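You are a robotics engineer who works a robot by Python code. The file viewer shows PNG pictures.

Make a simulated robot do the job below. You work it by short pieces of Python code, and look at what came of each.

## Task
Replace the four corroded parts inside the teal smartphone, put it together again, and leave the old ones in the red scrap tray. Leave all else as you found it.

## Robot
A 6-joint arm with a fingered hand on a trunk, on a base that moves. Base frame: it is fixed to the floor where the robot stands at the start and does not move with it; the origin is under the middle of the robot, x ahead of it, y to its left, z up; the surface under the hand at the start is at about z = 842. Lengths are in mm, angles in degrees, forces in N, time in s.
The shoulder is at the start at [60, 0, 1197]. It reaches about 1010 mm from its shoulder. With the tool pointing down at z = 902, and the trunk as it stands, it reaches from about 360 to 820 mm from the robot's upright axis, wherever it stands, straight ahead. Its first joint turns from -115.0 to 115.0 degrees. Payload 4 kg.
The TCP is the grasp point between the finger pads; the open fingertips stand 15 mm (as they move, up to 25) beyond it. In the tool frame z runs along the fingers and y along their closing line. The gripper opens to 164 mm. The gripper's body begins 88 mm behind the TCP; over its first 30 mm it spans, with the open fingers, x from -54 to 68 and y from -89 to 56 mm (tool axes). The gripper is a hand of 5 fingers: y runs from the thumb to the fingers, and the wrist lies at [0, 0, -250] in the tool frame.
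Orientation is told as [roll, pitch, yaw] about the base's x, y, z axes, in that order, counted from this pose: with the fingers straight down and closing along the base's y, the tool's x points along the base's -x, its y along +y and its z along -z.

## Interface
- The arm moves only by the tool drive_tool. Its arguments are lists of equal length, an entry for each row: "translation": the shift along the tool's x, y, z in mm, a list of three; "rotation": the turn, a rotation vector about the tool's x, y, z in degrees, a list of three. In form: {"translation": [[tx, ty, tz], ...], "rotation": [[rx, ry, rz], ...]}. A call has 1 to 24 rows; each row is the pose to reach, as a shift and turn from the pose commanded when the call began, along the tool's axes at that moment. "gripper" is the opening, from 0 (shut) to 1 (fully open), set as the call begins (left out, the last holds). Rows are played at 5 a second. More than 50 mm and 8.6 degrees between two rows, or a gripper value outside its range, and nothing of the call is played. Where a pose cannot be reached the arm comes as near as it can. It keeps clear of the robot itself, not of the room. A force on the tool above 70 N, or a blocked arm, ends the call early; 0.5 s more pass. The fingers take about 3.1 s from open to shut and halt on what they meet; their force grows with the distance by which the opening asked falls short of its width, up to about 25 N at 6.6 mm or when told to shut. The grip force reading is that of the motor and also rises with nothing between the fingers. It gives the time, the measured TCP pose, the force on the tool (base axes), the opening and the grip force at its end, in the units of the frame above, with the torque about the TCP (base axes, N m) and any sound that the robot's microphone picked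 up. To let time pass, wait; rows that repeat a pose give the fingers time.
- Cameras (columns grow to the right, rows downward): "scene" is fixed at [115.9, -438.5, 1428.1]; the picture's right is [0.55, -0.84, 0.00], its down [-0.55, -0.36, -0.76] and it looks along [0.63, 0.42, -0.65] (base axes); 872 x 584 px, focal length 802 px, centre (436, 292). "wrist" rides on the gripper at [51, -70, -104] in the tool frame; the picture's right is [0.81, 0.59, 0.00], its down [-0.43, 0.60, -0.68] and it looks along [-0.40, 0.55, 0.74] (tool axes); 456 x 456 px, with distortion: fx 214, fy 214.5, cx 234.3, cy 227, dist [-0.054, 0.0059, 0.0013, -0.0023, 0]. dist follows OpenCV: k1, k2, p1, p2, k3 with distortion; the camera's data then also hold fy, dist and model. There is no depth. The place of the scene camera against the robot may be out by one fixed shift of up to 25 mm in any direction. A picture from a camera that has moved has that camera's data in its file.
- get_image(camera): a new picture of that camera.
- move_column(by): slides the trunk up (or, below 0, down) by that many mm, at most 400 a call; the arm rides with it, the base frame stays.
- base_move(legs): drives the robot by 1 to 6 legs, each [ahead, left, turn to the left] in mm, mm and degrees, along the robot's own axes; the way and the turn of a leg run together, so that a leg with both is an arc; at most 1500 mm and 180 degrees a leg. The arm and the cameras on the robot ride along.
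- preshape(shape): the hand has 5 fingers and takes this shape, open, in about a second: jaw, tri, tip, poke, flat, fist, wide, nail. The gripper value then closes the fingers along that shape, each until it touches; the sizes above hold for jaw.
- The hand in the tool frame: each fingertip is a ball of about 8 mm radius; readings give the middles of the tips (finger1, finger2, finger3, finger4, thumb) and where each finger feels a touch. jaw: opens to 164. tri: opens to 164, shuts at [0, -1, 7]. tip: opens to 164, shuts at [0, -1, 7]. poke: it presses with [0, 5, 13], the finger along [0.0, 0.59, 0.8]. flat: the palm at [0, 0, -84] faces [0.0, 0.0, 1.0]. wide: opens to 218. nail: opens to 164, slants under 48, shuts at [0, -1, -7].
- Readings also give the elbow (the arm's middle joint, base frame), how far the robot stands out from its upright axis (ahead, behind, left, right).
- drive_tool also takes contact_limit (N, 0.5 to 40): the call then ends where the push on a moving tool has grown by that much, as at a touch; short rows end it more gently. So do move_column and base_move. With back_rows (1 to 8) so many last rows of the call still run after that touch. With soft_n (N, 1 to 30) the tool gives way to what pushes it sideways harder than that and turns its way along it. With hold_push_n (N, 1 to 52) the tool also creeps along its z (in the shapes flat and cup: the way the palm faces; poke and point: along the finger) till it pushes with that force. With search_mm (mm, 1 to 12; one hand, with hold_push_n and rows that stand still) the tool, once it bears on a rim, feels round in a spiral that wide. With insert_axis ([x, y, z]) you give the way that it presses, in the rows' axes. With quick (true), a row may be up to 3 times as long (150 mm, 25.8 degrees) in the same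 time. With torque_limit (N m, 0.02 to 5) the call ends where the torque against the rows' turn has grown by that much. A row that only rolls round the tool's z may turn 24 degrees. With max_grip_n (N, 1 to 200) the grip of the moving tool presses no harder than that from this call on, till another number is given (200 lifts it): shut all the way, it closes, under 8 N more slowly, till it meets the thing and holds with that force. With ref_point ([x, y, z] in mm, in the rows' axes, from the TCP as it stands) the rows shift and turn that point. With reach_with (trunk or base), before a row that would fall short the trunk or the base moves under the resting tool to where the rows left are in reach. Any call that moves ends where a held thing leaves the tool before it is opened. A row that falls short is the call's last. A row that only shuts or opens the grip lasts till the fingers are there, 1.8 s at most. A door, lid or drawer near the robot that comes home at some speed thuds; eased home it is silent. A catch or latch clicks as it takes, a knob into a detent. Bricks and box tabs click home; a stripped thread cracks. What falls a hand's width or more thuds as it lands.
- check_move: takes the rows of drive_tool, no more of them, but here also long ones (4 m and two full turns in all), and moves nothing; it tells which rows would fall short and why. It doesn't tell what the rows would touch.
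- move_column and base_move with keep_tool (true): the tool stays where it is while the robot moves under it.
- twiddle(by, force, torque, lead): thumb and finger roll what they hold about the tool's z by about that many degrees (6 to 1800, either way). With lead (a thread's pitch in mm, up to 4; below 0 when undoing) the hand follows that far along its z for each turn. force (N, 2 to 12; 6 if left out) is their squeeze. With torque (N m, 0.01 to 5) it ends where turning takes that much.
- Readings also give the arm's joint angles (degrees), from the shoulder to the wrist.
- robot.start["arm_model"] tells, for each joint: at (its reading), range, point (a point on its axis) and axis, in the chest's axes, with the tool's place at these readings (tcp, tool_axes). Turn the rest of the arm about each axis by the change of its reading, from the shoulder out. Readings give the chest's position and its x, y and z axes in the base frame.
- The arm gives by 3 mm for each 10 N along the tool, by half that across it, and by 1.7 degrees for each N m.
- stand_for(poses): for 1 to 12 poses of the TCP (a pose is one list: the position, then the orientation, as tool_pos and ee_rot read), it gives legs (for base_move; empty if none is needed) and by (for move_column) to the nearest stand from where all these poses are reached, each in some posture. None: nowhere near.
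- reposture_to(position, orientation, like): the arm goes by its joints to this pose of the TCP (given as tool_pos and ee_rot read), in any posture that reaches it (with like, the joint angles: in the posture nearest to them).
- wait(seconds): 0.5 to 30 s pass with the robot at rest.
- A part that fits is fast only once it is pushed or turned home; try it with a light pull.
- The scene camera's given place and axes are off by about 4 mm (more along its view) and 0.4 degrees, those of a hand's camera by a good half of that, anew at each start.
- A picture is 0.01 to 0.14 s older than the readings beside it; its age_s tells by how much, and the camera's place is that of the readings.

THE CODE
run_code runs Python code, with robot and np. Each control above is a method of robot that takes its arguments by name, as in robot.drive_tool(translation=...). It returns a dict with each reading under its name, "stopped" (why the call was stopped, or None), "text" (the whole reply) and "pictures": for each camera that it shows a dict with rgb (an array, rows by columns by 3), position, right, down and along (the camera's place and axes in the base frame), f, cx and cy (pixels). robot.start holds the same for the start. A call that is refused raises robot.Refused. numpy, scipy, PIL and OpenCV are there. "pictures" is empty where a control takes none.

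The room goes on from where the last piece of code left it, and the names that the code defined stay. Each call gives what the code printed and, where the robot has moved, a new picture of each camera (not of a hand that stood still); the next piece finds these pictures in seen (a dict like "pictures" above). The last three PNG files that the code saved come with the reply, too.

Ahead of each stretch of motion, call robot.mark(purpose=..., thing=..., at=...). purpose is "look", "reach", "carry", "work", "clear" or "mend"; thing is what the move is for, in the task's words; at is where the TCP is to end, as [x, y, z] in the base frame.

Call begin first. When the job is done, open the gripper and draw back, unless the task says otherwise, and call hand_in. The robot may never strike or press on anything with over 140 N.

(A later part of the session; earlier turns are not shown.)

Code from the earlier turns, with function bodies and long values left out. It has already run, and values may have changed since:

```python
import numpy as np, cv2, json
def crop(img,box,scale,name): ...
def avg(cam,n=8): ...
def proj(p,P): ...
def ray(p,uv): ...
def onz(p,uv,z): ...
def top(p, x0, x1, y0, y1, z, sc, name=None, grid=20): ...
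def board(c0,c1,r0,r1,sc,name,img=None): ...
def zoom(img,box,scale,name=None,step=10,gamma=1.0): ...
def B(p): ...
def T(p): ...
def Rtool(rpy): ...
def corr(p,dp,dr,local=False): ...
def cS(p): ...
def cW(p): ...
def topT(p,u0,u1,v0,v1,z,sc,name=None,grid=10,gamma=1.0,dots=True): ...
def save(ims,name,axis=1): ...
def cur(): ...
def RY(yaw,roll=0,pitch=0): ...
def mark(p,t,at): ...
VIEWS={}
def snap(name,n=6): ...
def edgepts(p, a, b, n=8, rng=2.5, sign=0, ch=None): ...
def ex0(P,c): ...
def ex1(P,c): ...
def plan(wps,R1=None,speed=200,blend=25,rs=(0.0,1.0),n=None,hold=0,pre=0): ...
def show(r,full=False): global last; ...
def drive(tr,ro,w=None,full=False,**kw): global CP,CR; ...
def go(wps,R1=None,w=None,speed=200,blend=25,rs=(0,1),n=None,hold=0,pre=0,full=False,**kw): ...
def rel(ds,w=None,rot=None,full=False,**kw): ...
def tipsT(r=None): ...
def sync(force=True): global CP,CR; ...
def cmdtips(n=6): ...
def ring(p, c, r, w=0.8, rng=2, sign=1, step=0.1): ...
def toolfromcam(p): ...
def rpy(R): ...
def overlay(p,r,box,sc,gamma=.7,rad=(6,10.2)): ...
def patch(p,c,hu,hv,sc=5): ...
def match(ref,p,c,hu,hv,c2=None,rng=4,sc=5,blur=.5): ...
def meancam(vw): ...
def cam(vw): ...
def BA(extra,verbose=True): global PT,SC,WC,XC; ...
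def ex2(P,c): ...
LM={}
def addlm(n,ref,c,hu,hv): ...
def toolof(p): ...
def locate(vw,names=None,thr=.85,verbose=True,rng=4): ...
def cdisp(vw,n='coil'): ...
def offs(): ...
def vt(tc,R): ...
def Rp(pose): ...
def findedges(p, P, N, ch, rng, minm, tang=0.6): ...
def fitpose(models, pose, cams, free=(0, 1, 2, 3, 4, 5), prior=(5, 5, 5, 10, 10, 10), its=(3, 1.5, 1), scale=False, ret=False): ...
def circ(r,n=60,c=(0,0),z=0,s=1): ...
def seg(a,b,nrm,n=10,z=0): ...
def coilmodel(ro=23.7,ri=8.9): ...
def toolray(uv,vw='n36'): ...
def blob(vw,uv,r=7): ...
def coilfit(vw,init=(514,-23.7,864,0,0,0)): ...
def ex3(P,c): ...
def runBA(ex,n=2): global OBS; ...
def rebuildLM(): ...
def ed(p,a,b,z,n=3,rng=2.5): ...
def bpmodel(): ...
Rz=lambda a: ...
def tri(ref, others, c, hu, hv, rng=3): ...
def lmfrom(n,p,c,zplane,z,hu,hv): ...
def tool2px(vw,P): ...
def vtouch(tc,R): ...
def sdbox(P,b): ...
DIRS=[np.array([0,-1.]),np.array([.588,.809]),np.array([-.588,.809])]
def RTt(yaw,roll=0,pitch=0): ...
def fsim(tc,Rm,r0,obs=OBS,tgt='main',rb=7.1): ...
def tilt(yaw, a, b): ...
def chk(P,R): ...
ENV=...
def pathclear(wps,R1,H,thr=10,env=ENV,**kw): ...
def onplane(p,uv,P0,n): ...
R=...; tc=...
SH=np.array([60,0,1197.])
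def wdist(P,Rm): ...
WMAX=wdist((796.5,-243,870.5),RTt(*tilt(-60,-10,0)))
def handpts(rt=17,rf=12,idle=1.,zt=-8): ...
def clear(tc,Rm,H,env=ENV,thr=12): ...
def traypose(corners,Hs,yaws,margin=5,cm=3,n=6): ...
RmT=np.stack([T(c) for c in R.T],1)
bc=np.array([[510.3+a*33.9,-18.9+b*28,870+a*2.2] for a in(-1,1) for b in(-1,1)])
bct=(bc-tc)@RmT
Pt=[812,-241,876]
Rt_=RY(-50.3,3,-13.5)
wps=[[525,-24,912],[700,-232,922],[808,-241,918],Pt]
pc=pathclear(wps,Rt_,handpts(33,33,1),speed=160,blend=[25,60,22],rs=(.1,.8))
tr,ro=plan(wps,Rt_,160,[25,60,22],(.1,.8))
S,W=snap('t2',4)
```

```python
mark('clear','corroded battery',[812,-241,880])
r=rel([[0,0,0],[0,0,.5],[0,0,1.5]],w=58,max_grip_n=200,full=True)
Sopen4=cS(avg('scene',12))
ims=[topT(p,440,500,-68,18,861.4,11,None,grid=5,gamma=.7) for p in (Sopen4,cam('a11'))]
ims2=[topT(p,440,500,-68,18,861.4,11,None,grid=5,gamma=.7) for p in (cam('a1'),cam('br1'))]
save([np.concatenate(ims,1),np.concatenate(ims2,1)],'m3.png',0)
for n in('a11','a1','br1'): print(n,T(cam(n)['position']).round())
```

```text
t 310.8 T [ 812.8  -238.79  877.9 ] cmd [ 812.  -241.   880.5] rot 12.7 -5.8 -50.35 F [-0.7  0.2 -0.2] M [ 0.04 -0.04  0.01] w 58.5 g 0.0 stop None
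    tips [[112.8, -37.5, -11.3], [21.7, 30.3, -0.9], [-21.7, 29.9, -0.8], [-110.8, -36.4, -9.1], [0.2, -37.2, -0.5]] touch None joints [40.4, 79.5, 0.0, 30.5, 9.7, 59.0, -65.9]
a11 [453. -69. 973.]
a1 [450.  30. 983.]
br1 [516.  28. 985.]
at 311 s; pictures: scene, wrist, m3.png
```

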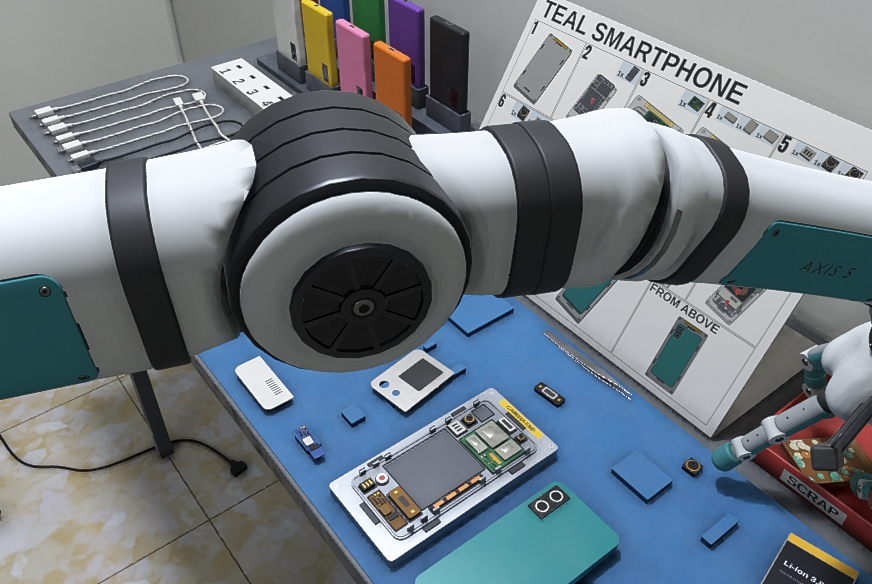

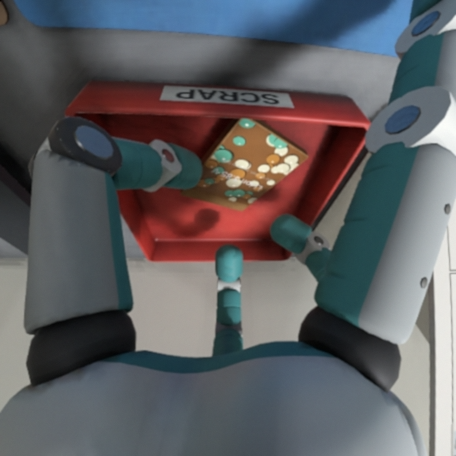

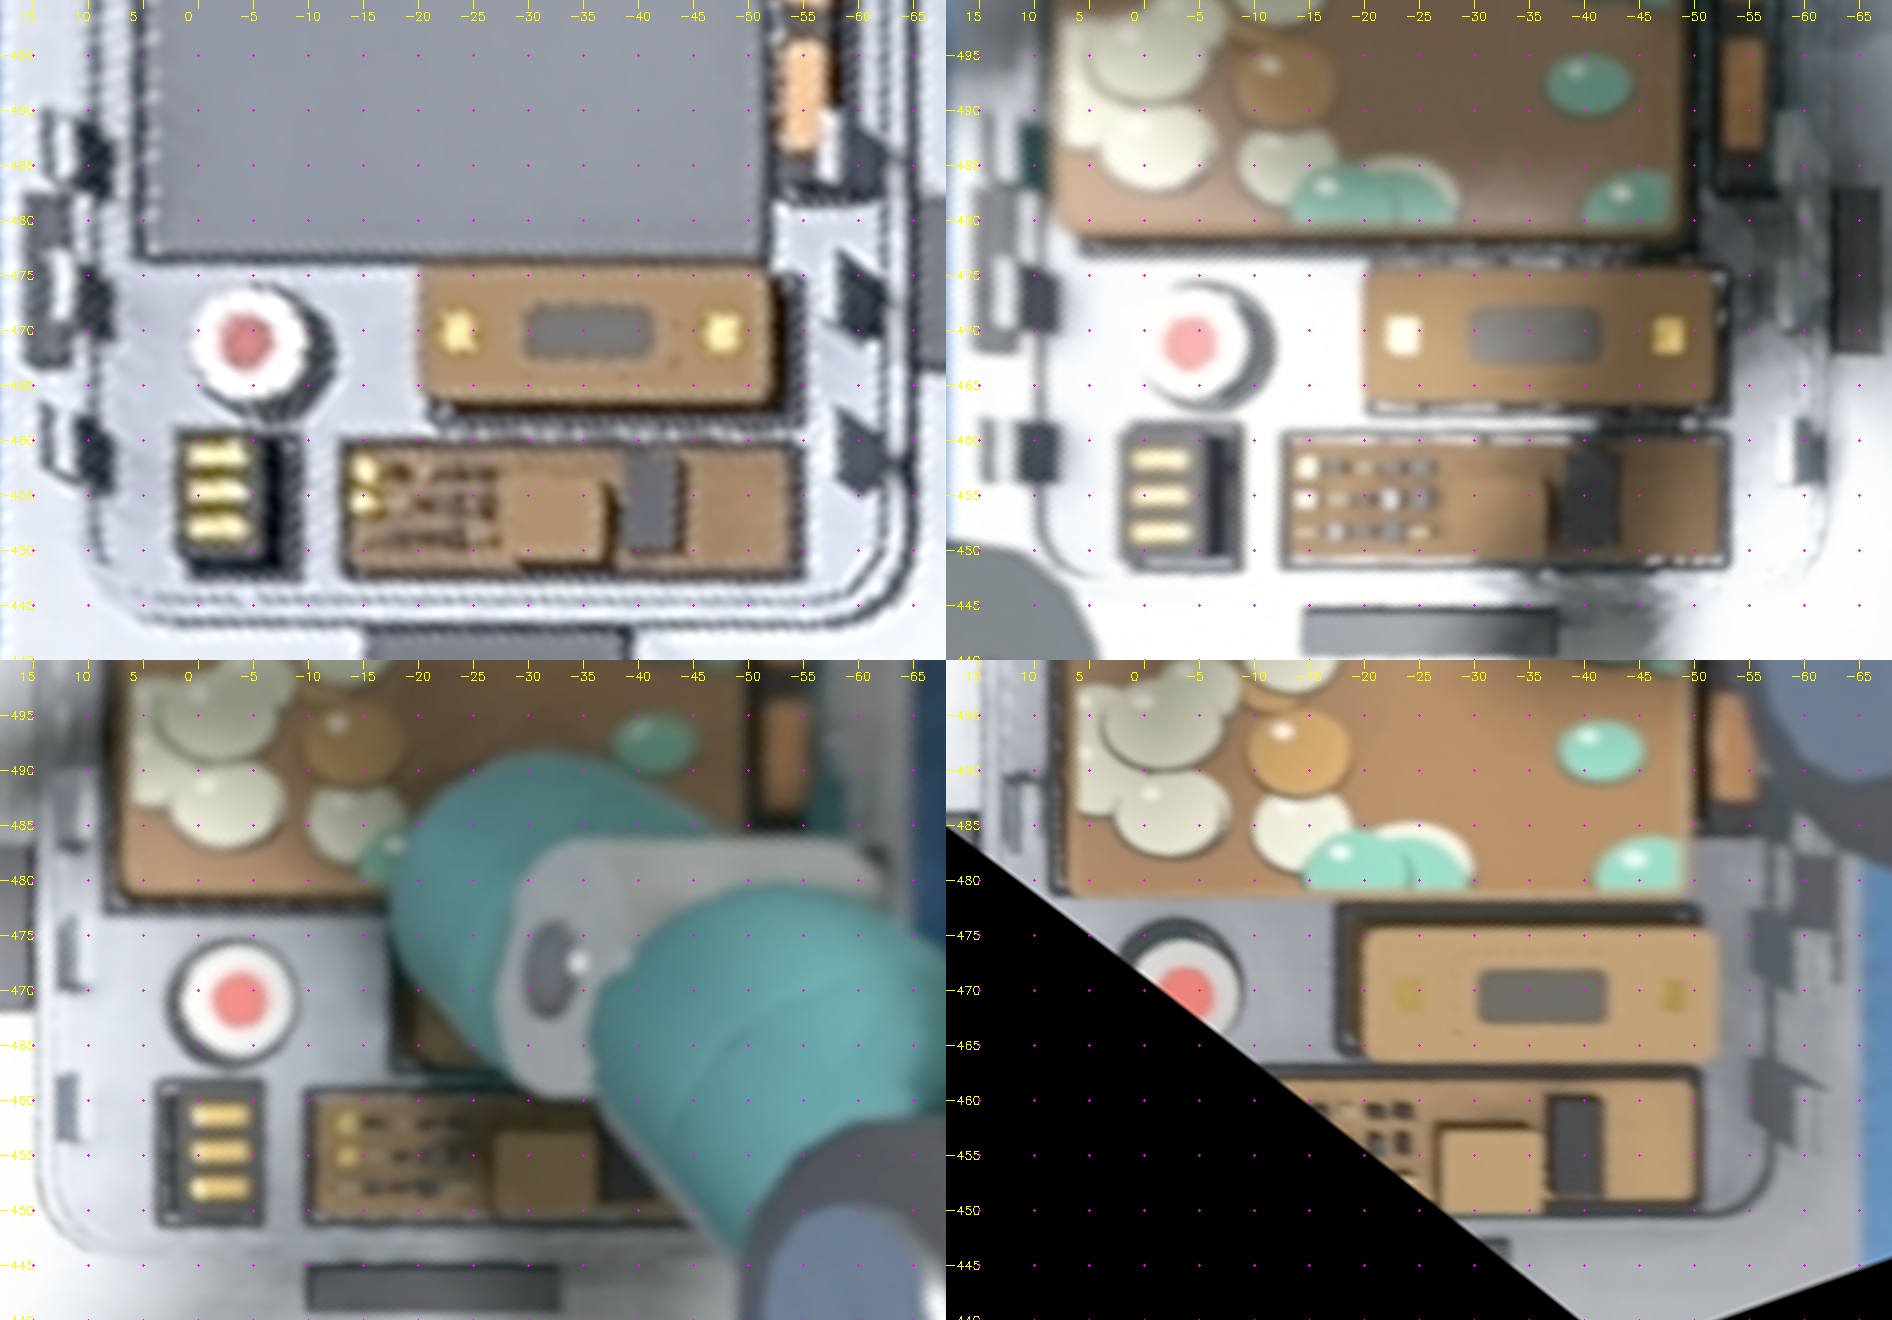

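```python
for n in list(LM):
    if n.startswith('bb') or n.startswith('blob'): LM.pop(n)
mark('reach','corroded speaker',[472.5,-39.5,859])
CP=np.array([812.5,-239.5,878.5]); Rs=RY(*tilt(-80.2,3.5,1.5))
wps=[[804,-240,920],[700,-215,922],[472.5,-39.5,900],[472.5,-39.5,866]]
print(pathclear(wps,Rs,handpts(30,30,0),speed=230,blend=[25,60,28],rs=(.15,.85)))
r=go(wps,Rs,w=19.5,speed=230,blend=[25,60,28],rs=(.15,.85),hold=1,full=True)
S,W=snap('s1',8); tc,R=locate('s1'); print(vt(tc,R))
topT(cam('s1'),435,505,-70,18,861.4,11,'m4.png',grid=5,gamma=.7);
```

```text
(15, {'board': (13.3, [763.0, -230.0, 921.0]), 'jig': (4.5, [472.0, -39.0, 866.0]), 'phone': (-3.5, [472.0, -39.0, 866.0])})
t 314.8 T [473.4  -41.41 867.8 ] cmd [472.5 -39.5 866. ] rot -3.4 -0.9 -79.95 F [-0.8 -0.3  0.6] M [-0.    0.01 -0.04] w 19.9 g 0.0 stop None
    tips [[112.2, -36.8, -10.3], [9.8, 14.7, -8.1], [-10.7, 13.9, -7.9], [-109.7, -34.5, -8.1], [0.0, -17.8, -7.7]] touch None joints [26.3, 33.8, 0.0, 121.7, -4.2, 27.4, -13.6]
s1 tool [473.47 -42.01 867.71] [ -3.44  -0.98 -79.83] corr [-0.09 -0.65  0.15  0.01 -0.07  0.02] [('padD', 0.97, [-0.0, -0.1]), ('vib', 0.88, [-0.3, -0.0]), ('clampN2', 0.86, [-0.0, -0.2]), ('clampL2', 0.91, [0.2, 2.1])]
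[[ 418.1   62.2  878.3]
 [ 486.6  -29.6  874.7]
 [ 489.5  -49.9  874.9]
 [ 459.4 -155.8  879.7]
 [ 456.4  -44.9  876.5]]
at 315 s; pictures: scene, wrist, m4.png
```

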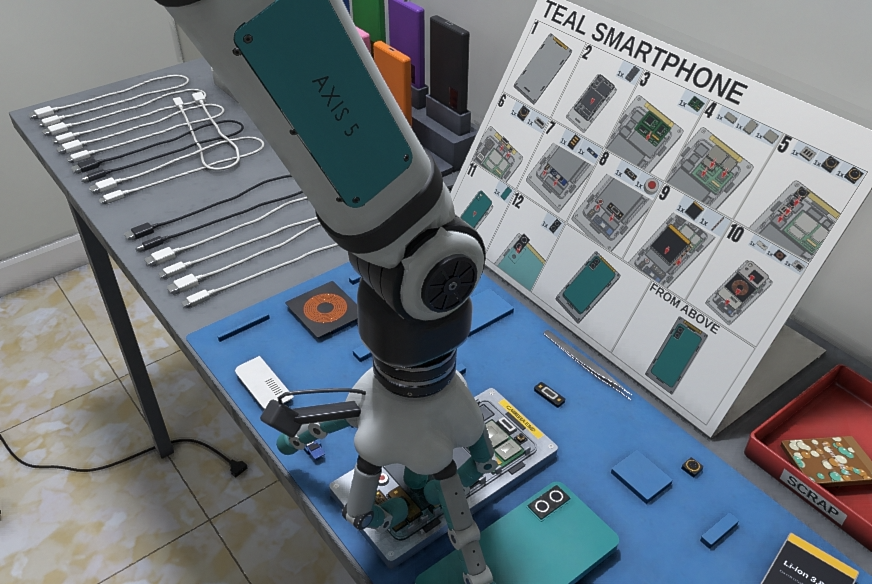

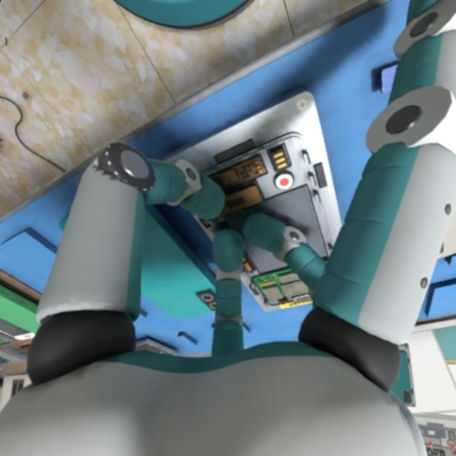

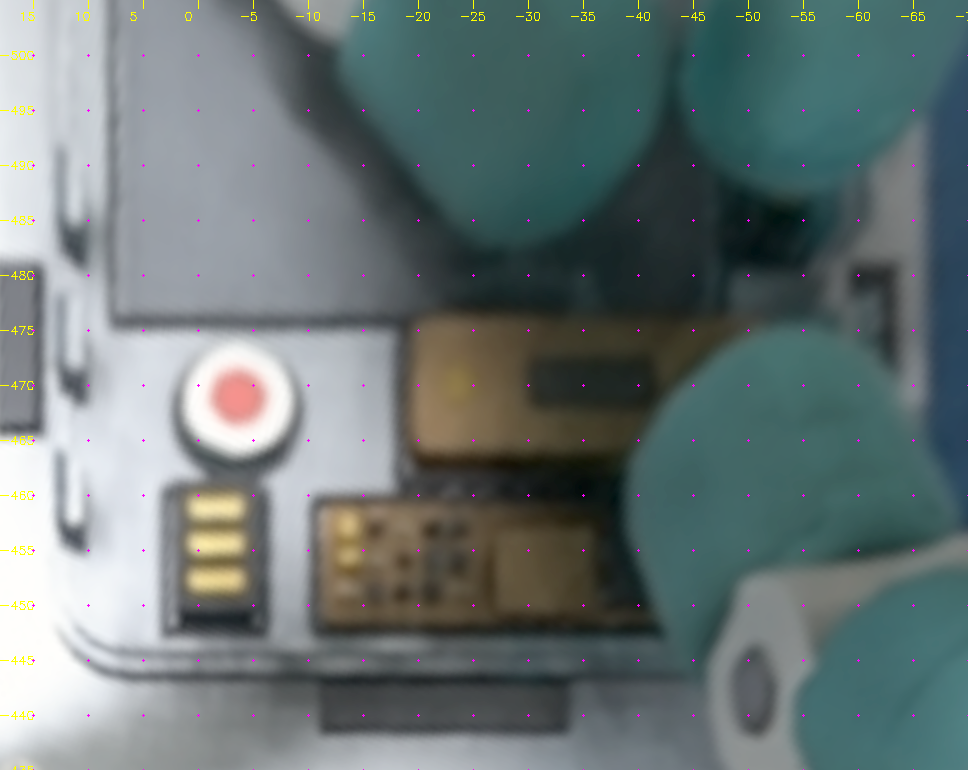

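```python
Ps1=cam('s1')
for n,c,z,hu,hv in [('vibB',(469,-3.6),860.7,6,6),('connB',(455.3,-1.5),860.4,7,5),('scrNLB',(433,17),854.6,6,6),('postL1',(459,11.5),864,6,3),('postL2',(473,11.5),864,6,3),('clampNB',(441,-15),857,4,8),('seatB',(478,6),857.3,5,5)]:
    lmfrom(n,Ps1,c,861.4,z,hu,hv)
r=rel([[-.3,.8,-2],[-.5,1.4,-4],[-.5,1.5,-5.2],[-.5,1.5,-6],[-.5,1.5,-6.8],[-.5,1.5,-7.6],[-.5,1.5,-8.4],[-.5,1.5,-9.2]],contact_limit=3.5,full=True)
S,W=snap('s2',6); tc,R=locate('s2'); print(vt(tc,R),vtouch(tc,R),offs())
```

```text
t 316.9 T [472.48 -40.56 859.  ] cmd [472.  -38.  856.8] rot -3.3 -1.1 -80.05 F [ 0.7 -0.7  2.7] M [-0.05 -0.01  0.03] w 19.5 g 0.1 stop None
    touch [None, None, [489.4, -52.1, 859.4], None, None]
    tips [[112.2, -36.8, -10.3], [9.8, 14.7, -8.1], [-11.2, 12.7, -8.0], [-109.7, -34.5, -8.1], [0.0, -17.8, -7.7]] touch [None, None, [-14.3, 14.6, -1.0], None, None] joints [26.0, 35.0, 0.0, 121.5, -4.5, 26.3, -13.1]
s2 tool [473.68 -40.05 859.56] [ -3.27  -1.02 -79.89] corr [ 0.66  0.12 -0.13  0.12 -0.03 -0.01] [('padD', 0.98, [0.0, -0.5]), ('vib', 0.89, [-0.3, -0.1]), ('clampL2', 0.92, [0.3, 2.1]), ('scrNL', 0.9, [-0.3, 1.3]), ('sh2', 0.98, [-0.9, -0.1]), ('vibB', 0.98, [0.0, 0.0]), ('connB', 0.98, [-0.0, -0.3]), ('scrNLB', 0.91, [0.2, -0.6]), ('postL1', 0.99, [0.2, 0.1]), ('postL2', 0.98, [0.0, 0.3]), ('clampNB', 0.96, [0.0, -0.1]), ('seatB', 0.99, [0.1, -0.1])]
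[[ 418.4   64.3  869.9]
 [ 486.8  -27.6  866.6]
 [ 488.6  -48.6  867. ]
 [ 459.4 -153.8  871.6]
 [ 456.6  -42.9  868.3]] [None, None, [490.6, -51.6, 860.0], None, None] [None, None, [-3.1, 1.9, 7.0], None, None]
at 317 s; pictures: scene, wrist
```

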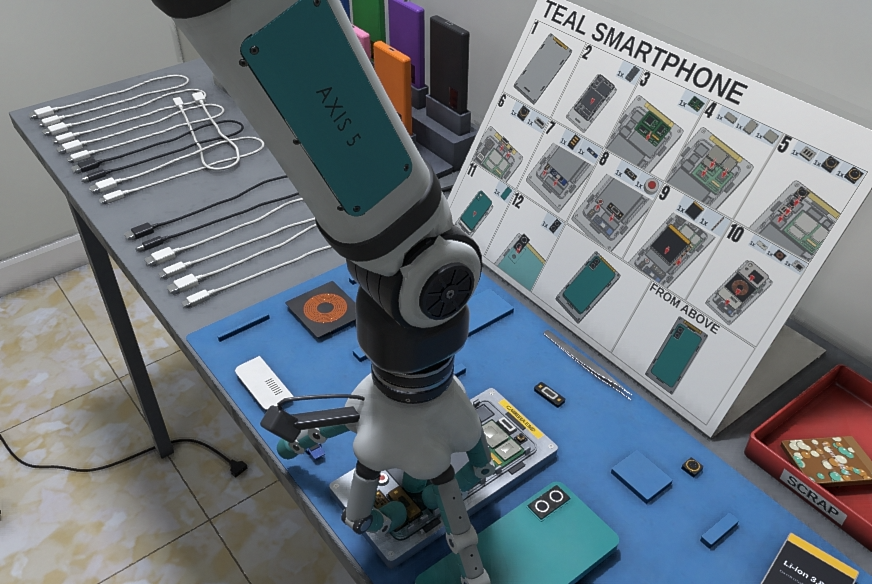

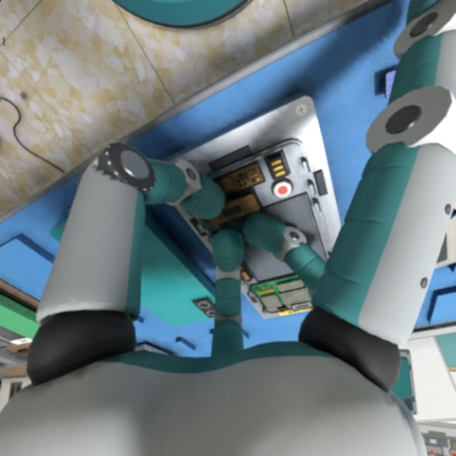

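```python
mark('work','corroded speaker',[473,-40,858.6])
r=rel([[-.3,0,-.2],[-.5,0,-.5]]+[[-.5,0,-.6]]*4,w=0,max_grip_n=7.5,full=True)
S,W=snap('s3',4); tc,R=locate('s3',verbose=False); print(tc,vt(tc,R),vtouch(tc,R),offs())
```

```text
t 318.9 T [474.06 -40.23 859.1 ] cmd [471.5 -38.  856.2] rot -3.4 -1.2 -79.95 F [1.1 0.4 3.7] M [-0.14  0.01  0.  ] w 11.4 g 7.1 stop None
    {'mean force': [0.86, -0.57, 2.68]}
    touch [None, [479.1, -34.4, 861.1], [479.0, -44.4, 861.0], [459.1, -147.1, 857.9], [462.7, -46.1, 861.2]]
    tips [[96.6, -31.0, 1.9], [7.1, 10.6, -7.9], [-5.8, 8.4, -7.0], [-102.6, -33.0, -2.1], [-0.4, -16.1, -7.2]] touch [None, [4.8, 5.8, -2.4], [-5.0, 4.0, -2.0], [-102.6, -33.1, 5.3], [-3.8, -12.3, -1.3]] joints [25.9, 35.1, 0.0, 121.4, -4.7, 26.4, -12.7]
[473.61358242 -40.06200985 858.95327878] [[ 426.1   49.6  856.9]
 [ 483.2  -31.   866. ]
 [ 483.3  -44.1  865.6]
 [ 459.3 -146.7  865.2]
 [ 458.3  -43.   867.1]] [None, [478.6, -34.3, 860.9], [478.5, -44.2, 860.8], [458.8, -147.0, 857.8], [462.3, -45.9, 861.1]] [None, [-2.3, -4.8, 5.5], [0.8, -4.4, 5.0], [0.0, -0.1, 7.4], [-3.4, 3.8, 5.9]]
at 319 s; pictures: scene, wrist
```

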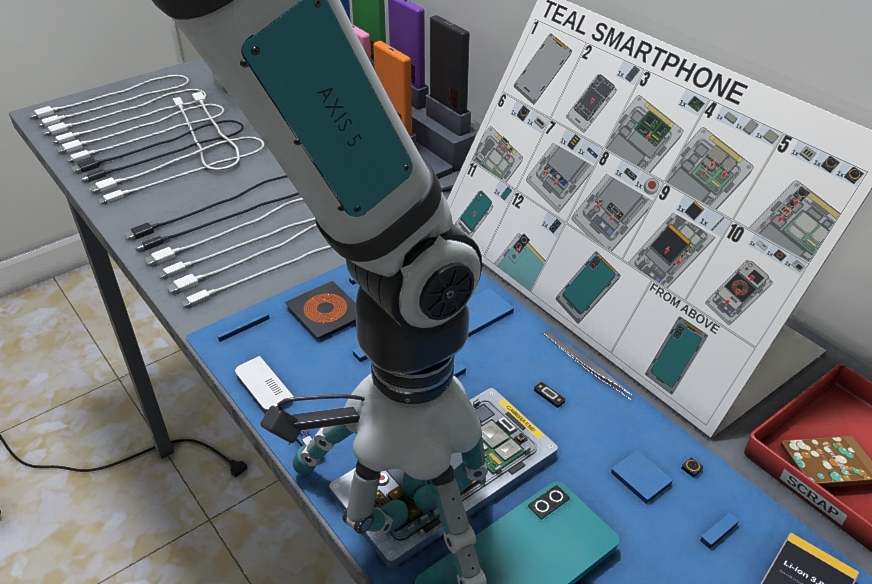

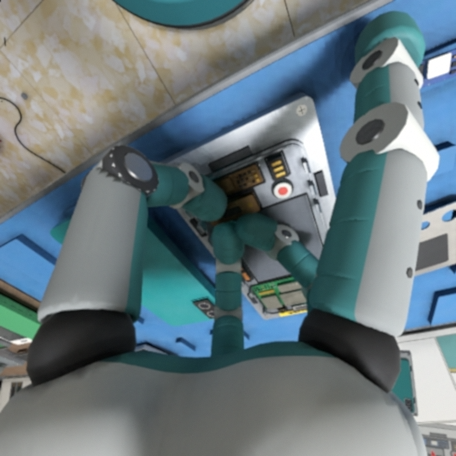

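```python
r=rel([[0,0,z] for z in (0,.6,1.3,2,2.6,3.2,3.9,4.7,5.7,7,8.5,10.5,13)],w=0,max_grip_n=9,full=True)
S,W=snap('s4',4); tc,R=locate('s4',verbose=False); print(tc,vt(tc,R),vtouch(tc,R),offs())
zoom(W['rgb'],(170,140,320,270),6,'m5.png',step=10,gamma=.7);
```

```text
t 321.8 T [471.97 -39.68 869.3 ] cmd [471.5 -38.  869.2] rot -3.2 -1.1 -79.85 F [0.3 0.  0.5] M [0.01 0.01 0.  ] w 11.5 g 8.9 stop None
    {'heard': 'pop'}
    touch [None, None, [475.6, -42.8, 870.7], None, [461.6, -44.8, 871.6]]
    tips [[94.2, -30.8, 4.1], [8.4, 9.2, -8.2], [-5.4, 8.0, -6.9], [-100.1, -33.3, 0.7], [-0.4, -16.1, -7.2]] touch [None, None, [-3.7, 3.0, -1.5], None, [-3.3, -11.2, -1.6]] joints [26.0, 33.3, 0.0, 122.0, -4.2, 27.6, -13.4]
[472.52727574 -39.64542543 870.64171653] [[ 425.4   47.5  866.6]
 [ 480.5  -29.5  878.1]
 [ 481.7  -43.4  877.2]
 [ 457.4 -144.   873.8]
 [ 457.2  -42.7  878.8]] [None, None, [476.2, -42.7, 872.0], None, [462.2, -44.8, 873.0]] [None, None, [1.7, -5.0, 5.4], None, [-2.9, 4.9, 5.6]]
at 322 s; pictures: scene, wrist, m5.png
```

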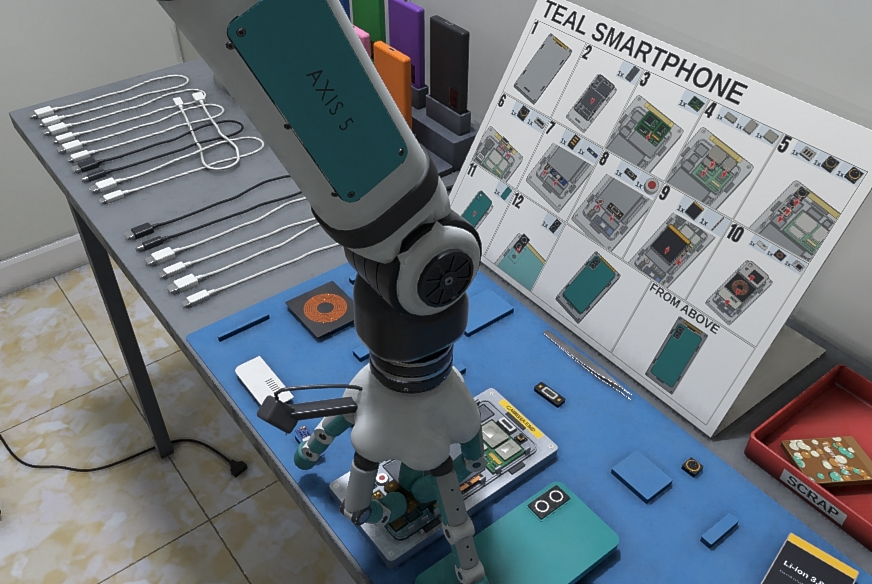

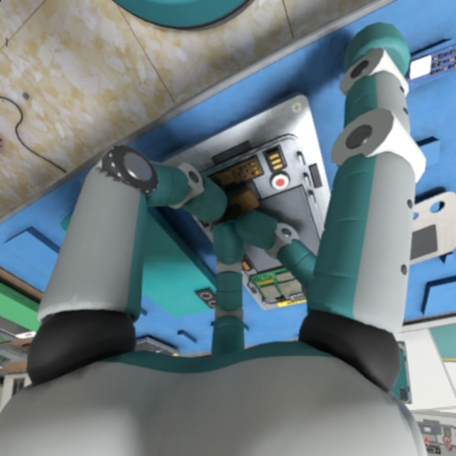

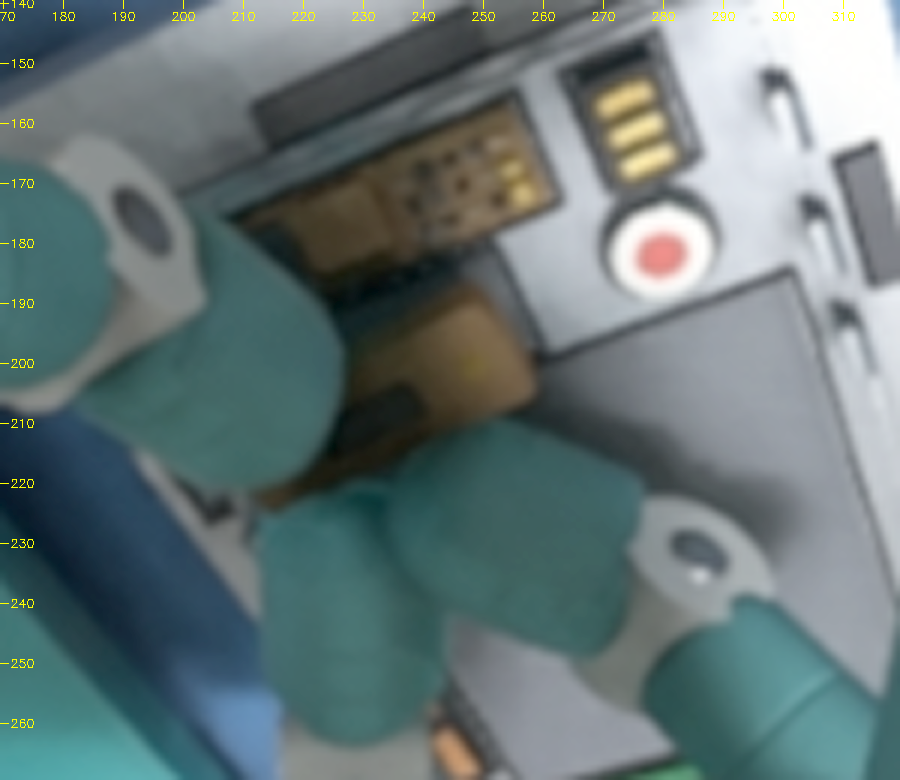

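```python
def traypose(corners,Hs,yaws,vs,us,margin=5,cm=3,n=6):
    res=[]
    for yaw in yaws:
        for ro in (-4,0,4):
            for pi in (-10,-14,-18):
                Rm=RTt(yaw,ro,pi); K=corners@Rm.T
                for u in us:
                  for v in vs:
                    if u+K[:,0].min()<755+margin or v+K[:,1].max()>-176-margin or v+K[:,1].min()<-307+margin: continue
                    for z in np.arange(856,890,3.):
                        P=(u,v,z)
                        if wdist(P,Rm)>WMAX-4: continue
                        if all(not [k for k,d in clear(P,Rm,H,thr=cm).items() if d<(cm if k!='board' else cm+6)] for H in Hs):
                            res.append((round(float(z+K[:,2].mean()-843+.1*abs(pi)),1),yaw,ro,pi,np.round(P,1).tolist())); break
    res.sort(); return res[:n]
topT(cS(VIEWS['s4'][0]),740,900,-320,-160,848,4,'m6.png',grid=20)
sc_=np.array([[a*20,b*7-4,2] for a in(-1,1) for b in(-1,1)])
for x in traypose(sc_,[handpts(16,11,1),handpts(20,20,0)],(-50,-60,-70,-80),(-270,-280),(795,805,815)): print(x)
```

```text
(29.4, -60, 0, -10, [795.0, -270.0, 874.0])
(32.4, -70, 0, -10, [795.0, -270.0, 877.0])
(32.5, -50, 0, -10, [795.0, -270.0, 877.0])
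(32.5, -50, 4, -14, [795.0, -270.0, 877.0])
(32.5, -50, 4, -14, [805.0, -270.0, 877.0])
(32.6, -60, 0, -14, [805.0, -270.0, 877.0])
at 322 s; pictures: m6.png
```

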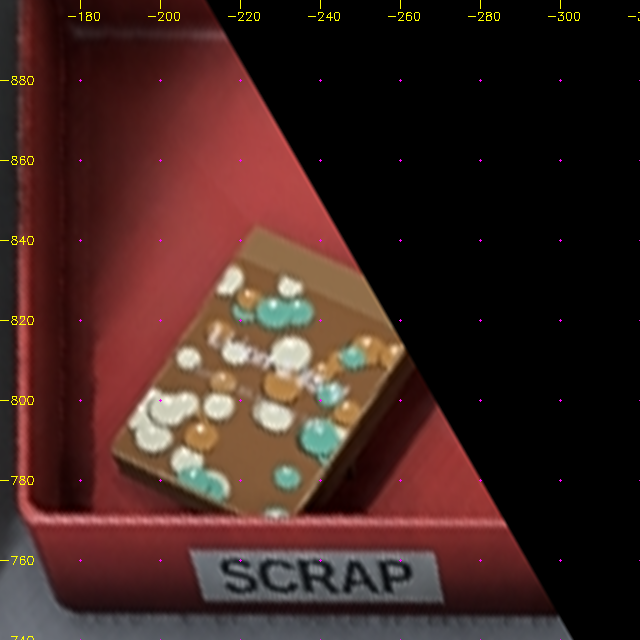

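```python
CP=np.array([472.2,-39.6,870.0])
Pt=[796,-273,877]; Rt_=RY(-60.3,0,-13)
print(clear(Pt,RTt(-60,0,-13),handpts(16,11,1)),clear(Pt,RTt(-60,0,-13),handpts(20,20,0)))
wps=[[475,-42,912],[690,-245,920],[792,-273,914],Pt]; kw=dict(speed=190,blend=[25,60,22],rs=(.1,.8))
print(pathclear(wps,Rt_,handpts(16,11,1),**kw))
tr,ro=plan(wps,Rt_,**kw); t=robot.check_move(translation=tr.tolist(),rotation=ro.tolist())['text']; print(t[:200])
if t.startswith('every'):
    mark('carry','corroded speaker',Pt)
    r=go(wps,Rt_,full=True,**kw)
    if r['stopped'] is None:
        S,W=snap('t3',8); Sopen5=S
        mark('clear','corroded speaker',Pt)
        r=rel([[0,0,0],[0,0,0],[0,0,1]],w=22,max_grip_n=200,full=True)
        ims=[topT(p,440,485,-68,18,858.6,11,None,grid=5,gamma=.7) for p in (Sopen5,cam('s4'))]
        save(ims,'m7.png',0)
```

```text
{'mat': 3.7, 'table': 5.7, 'wN': 11.7, 'dark': 3.1} {'wN': 9.6, 'dark': 8.2}
(18, {'cover': (3.6, [472.0, -40.0, 873.0]), 'phone': (5.2, [472.0, -40.0, 873.0]), 'dark': (3.0, [796.0, -273.0, 877.0]), 'mat': (3.8, [796.0, -273.0, 877.0]), 'table': (5.8, [796.0, -273.0, 877.0])})
every row is in reach
fingertips at the last pose, as now bent (base frame): [[619.0, -430.0, 856.0], [671.0, -505.0, 885.0], [672.0, -518.0, 885.0], [651.0, -620.0, 880.0], [648.0, -518.0, 881.0]]
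t 325.9 T [ 797.4 -274.   876.2] cmd [ 796. -273.  877.] rot 11.7 -6.0 -60.75 F [ 0.   0.2 -0.7] M [ 0.02 -0.02  0.  ] w 10.8 g 8.8 stop None
    touch [None, None, [801.5, -276.9, 878.7], None, [789.5, -283.9, 875.7]]
    tips [[94.2, -30.8, 4.1], [6.1, 8.5, -8.4], [-6.2, 8.2, -7.0], [-100.1, -33.3, 0.7], [-0.4, -16.1, -7.2]] touch [None, None, [-4.8, 2.5, -1.5], None, [-4.7, -11.7, -1.4]] joints [42.4, 77.9, 0.0, 33.9, 6.9, 56.6, -56.5]
t 328.3 T [ 795.99 -272.05  875.9 ] cmd [ 796. -273.  878.] rot 11.7 -6.0 -60.75 F [-0.7  0.9  0.2] M [0.03 0.02 0.  ] w 22.2 g 0.1 stop None
    tips [[113.7, -35.9, -11.6], [10.5, 16.2, -7.4], [-10.7, 14.8, -6.7], [-108.8, -35.3, -8.1], [-0.4, -19.2, -7.7]] touch None joints [42.3, 77.0, 0.0, 35.3, 6.9, 55.9, -56.4]
at 328 s; pictures: scene, wrist, m7.png
```

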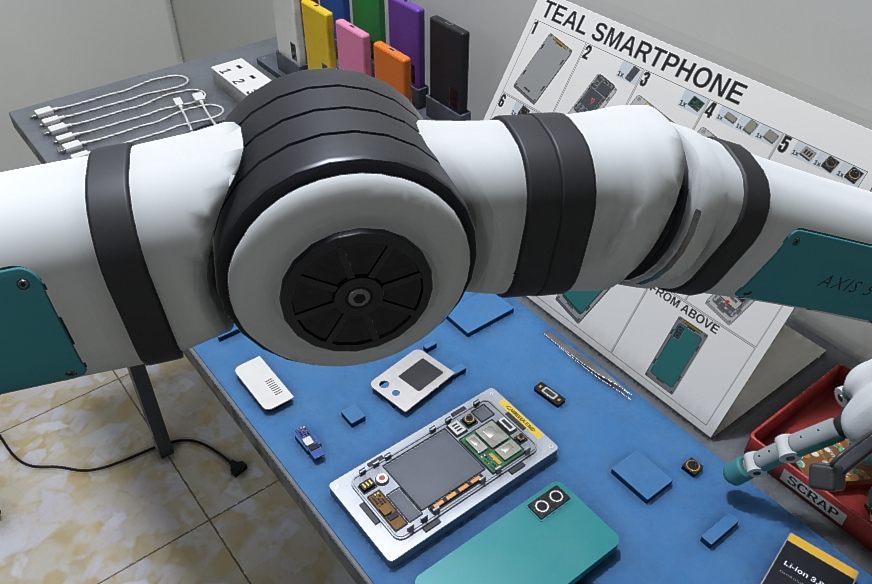

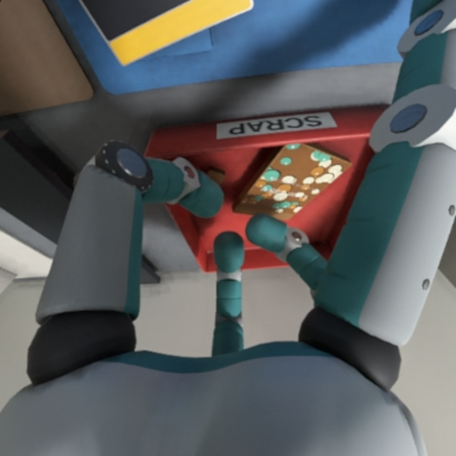

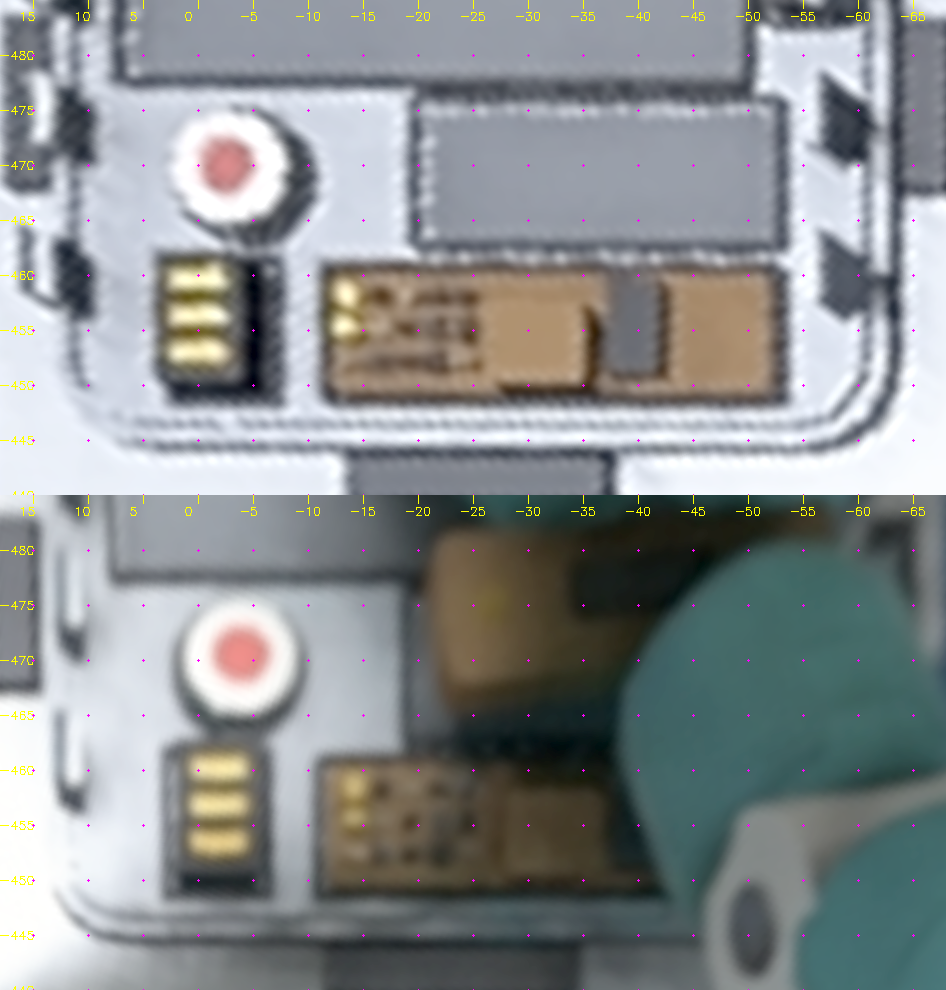

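```python
S0=cS(VIEWS['0'][0]); Sn=cS(avg('scene',10))
a=topT(S0,410,620,-200,-70,848.3,4,None,grid=10,gamma=.8); b=topT(cam('0'),410,620,-200,-70,848.3,4,None,grid=10,gamma=.8); c=topT(cam('a11'),410,620,-200,-70,858.5,4,None,grid=10,gamma=.8)
save([a,b,c],'m8.png')
ims=[topT(p,425,465,45,110,849.3,12,None,grid=5,gamma=.7) for p in (Sn,cam('s4'))]+[topT(p,425,465,45,110,849.3,12,None,grid=5,gamma=.7) for p in (cam('br11'),cam('s3'))]
save([np.concatenate(ims[:2],1),np.concatenate(ims[2:],1)],'m9.png',0)
```

```text
at 328 s; pictures: m8.png, m9.png
```

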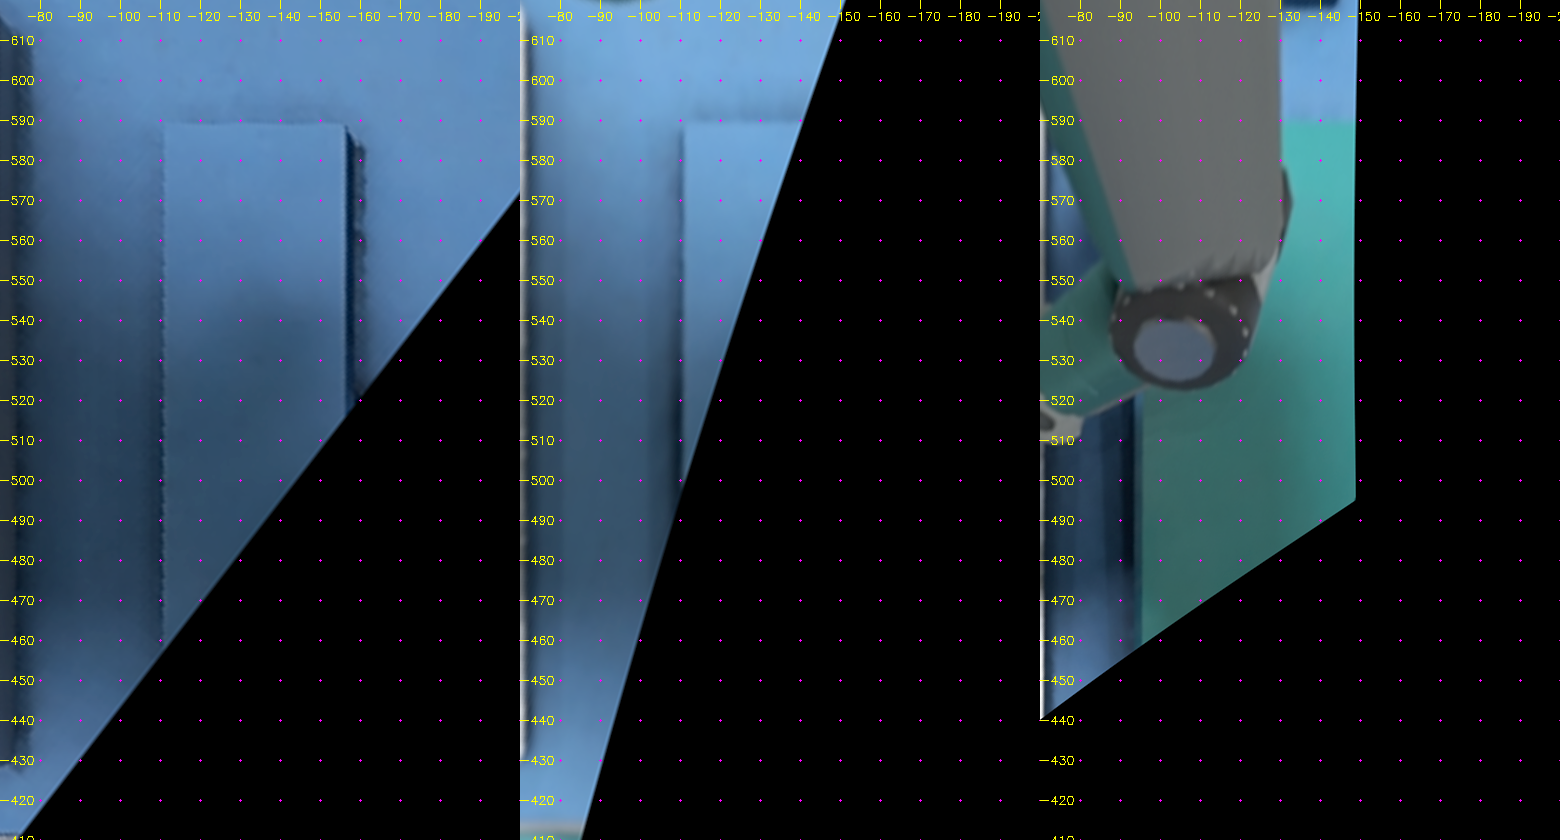

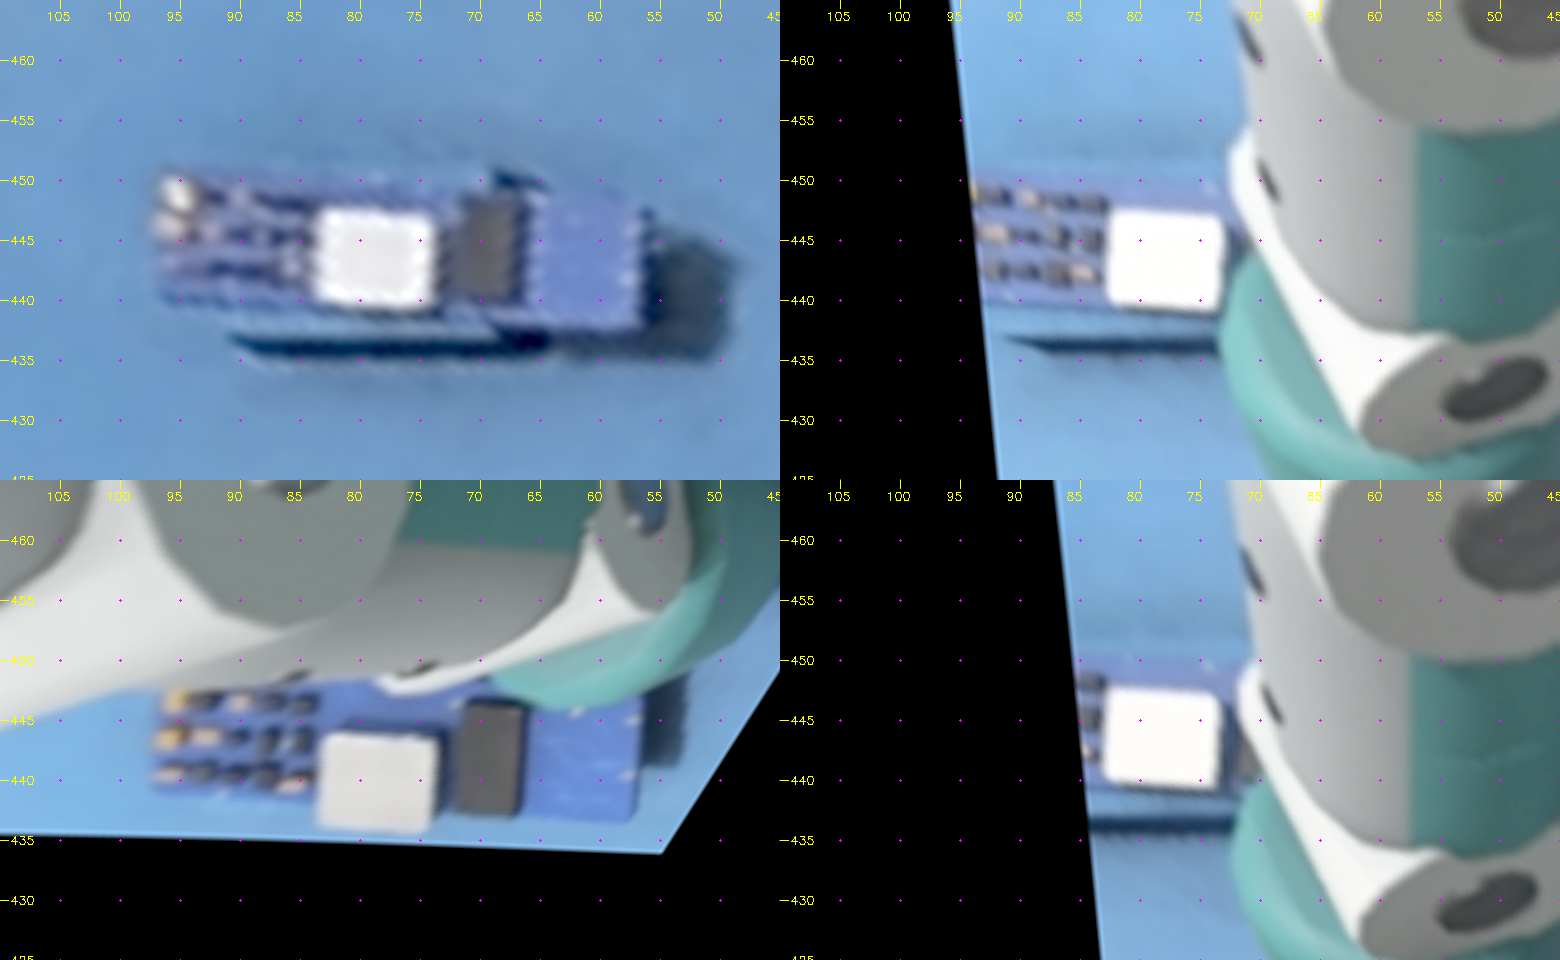

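```python
mark('reach','corroded charging board',[458.1,-31,857])
CP=np.array([796,-273,877.5]); Rs=RY(*tilt(-82.2,2,0.5))
wps=[[790,-268,916],[690,-235,920],[458.1,-31,900],[458.1,-31,864]]; kw=dict(speed=230,blend=[25,60,28],rs=(.15,.85))
print(pathclear(wps,Rs,handpts(20,20,0),**kw))
r=go(wps,Rs,w=19,hold=1,full=True,**kw)
S,W=snap('d1',8); tc,R=locate('d1'); print(vt(tc,R))
topT(cam('d1'),430,490,-70,18,858.5,11,'m4.png',grid=5,gamma=.7);
```

```text
(15, {'jig': (3.8, [458.0, -31.0, 864.0]), 'phone': (-4.2, [458.0, -31.0, 864.0]), 'cover': (8.7, [458.0, -31.0, 864.0])})
t 332.4 T [457.45 -32.19 865.8 ] cmd [458.1 -31.  864. ] rot -2.0 0.0 -81.65 F [-0.   0.4 -0.1] M [-0.02  0.02  0.01] w 18.8 g 0.0 stop None
    tips [[113.4, -36.4, -10.7], [10.5, 14.0, -7.3], [-10.6, 13.9, -6.7], [-109.4, -34.9, -7.7], [-0.5, -16.7, -7.6]] touch None joints [26.0, 32.4, 0.0, 125.3, -1.6, 24.1, -13.8]
d1 tool [457.77 -32.03 866.89] [ -1.96  -0.02 -81.65] corr [ 0.4  -0.02  1.26 -0.02  0.01  0.05] [('clampL2', 0.92, [0.3, 1.2]), ('scrNL', 0.97, [-0.5, 0.0]), ('connB', 0.91, [0.0, -1.1]), ('scrNLB', 0.86, [1.1, -0.2]), ('postL1', 0.93, [0.2, 0.4]), ('postL2', 0.87, [-0.6, 0.4]), ('seatB', 0.95, [-0.2, -1.0])]
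[[ 405.7   74.9  878.8]
 [ 470.3  -19.6  873.7]
 [ 473.3  -40.5  873.1]
 [ 439.4 -145.3  875.8]
 [ 441.6  -34.9  875.1]]
at 332 s; pictures: scene, wrist, m4.png
```

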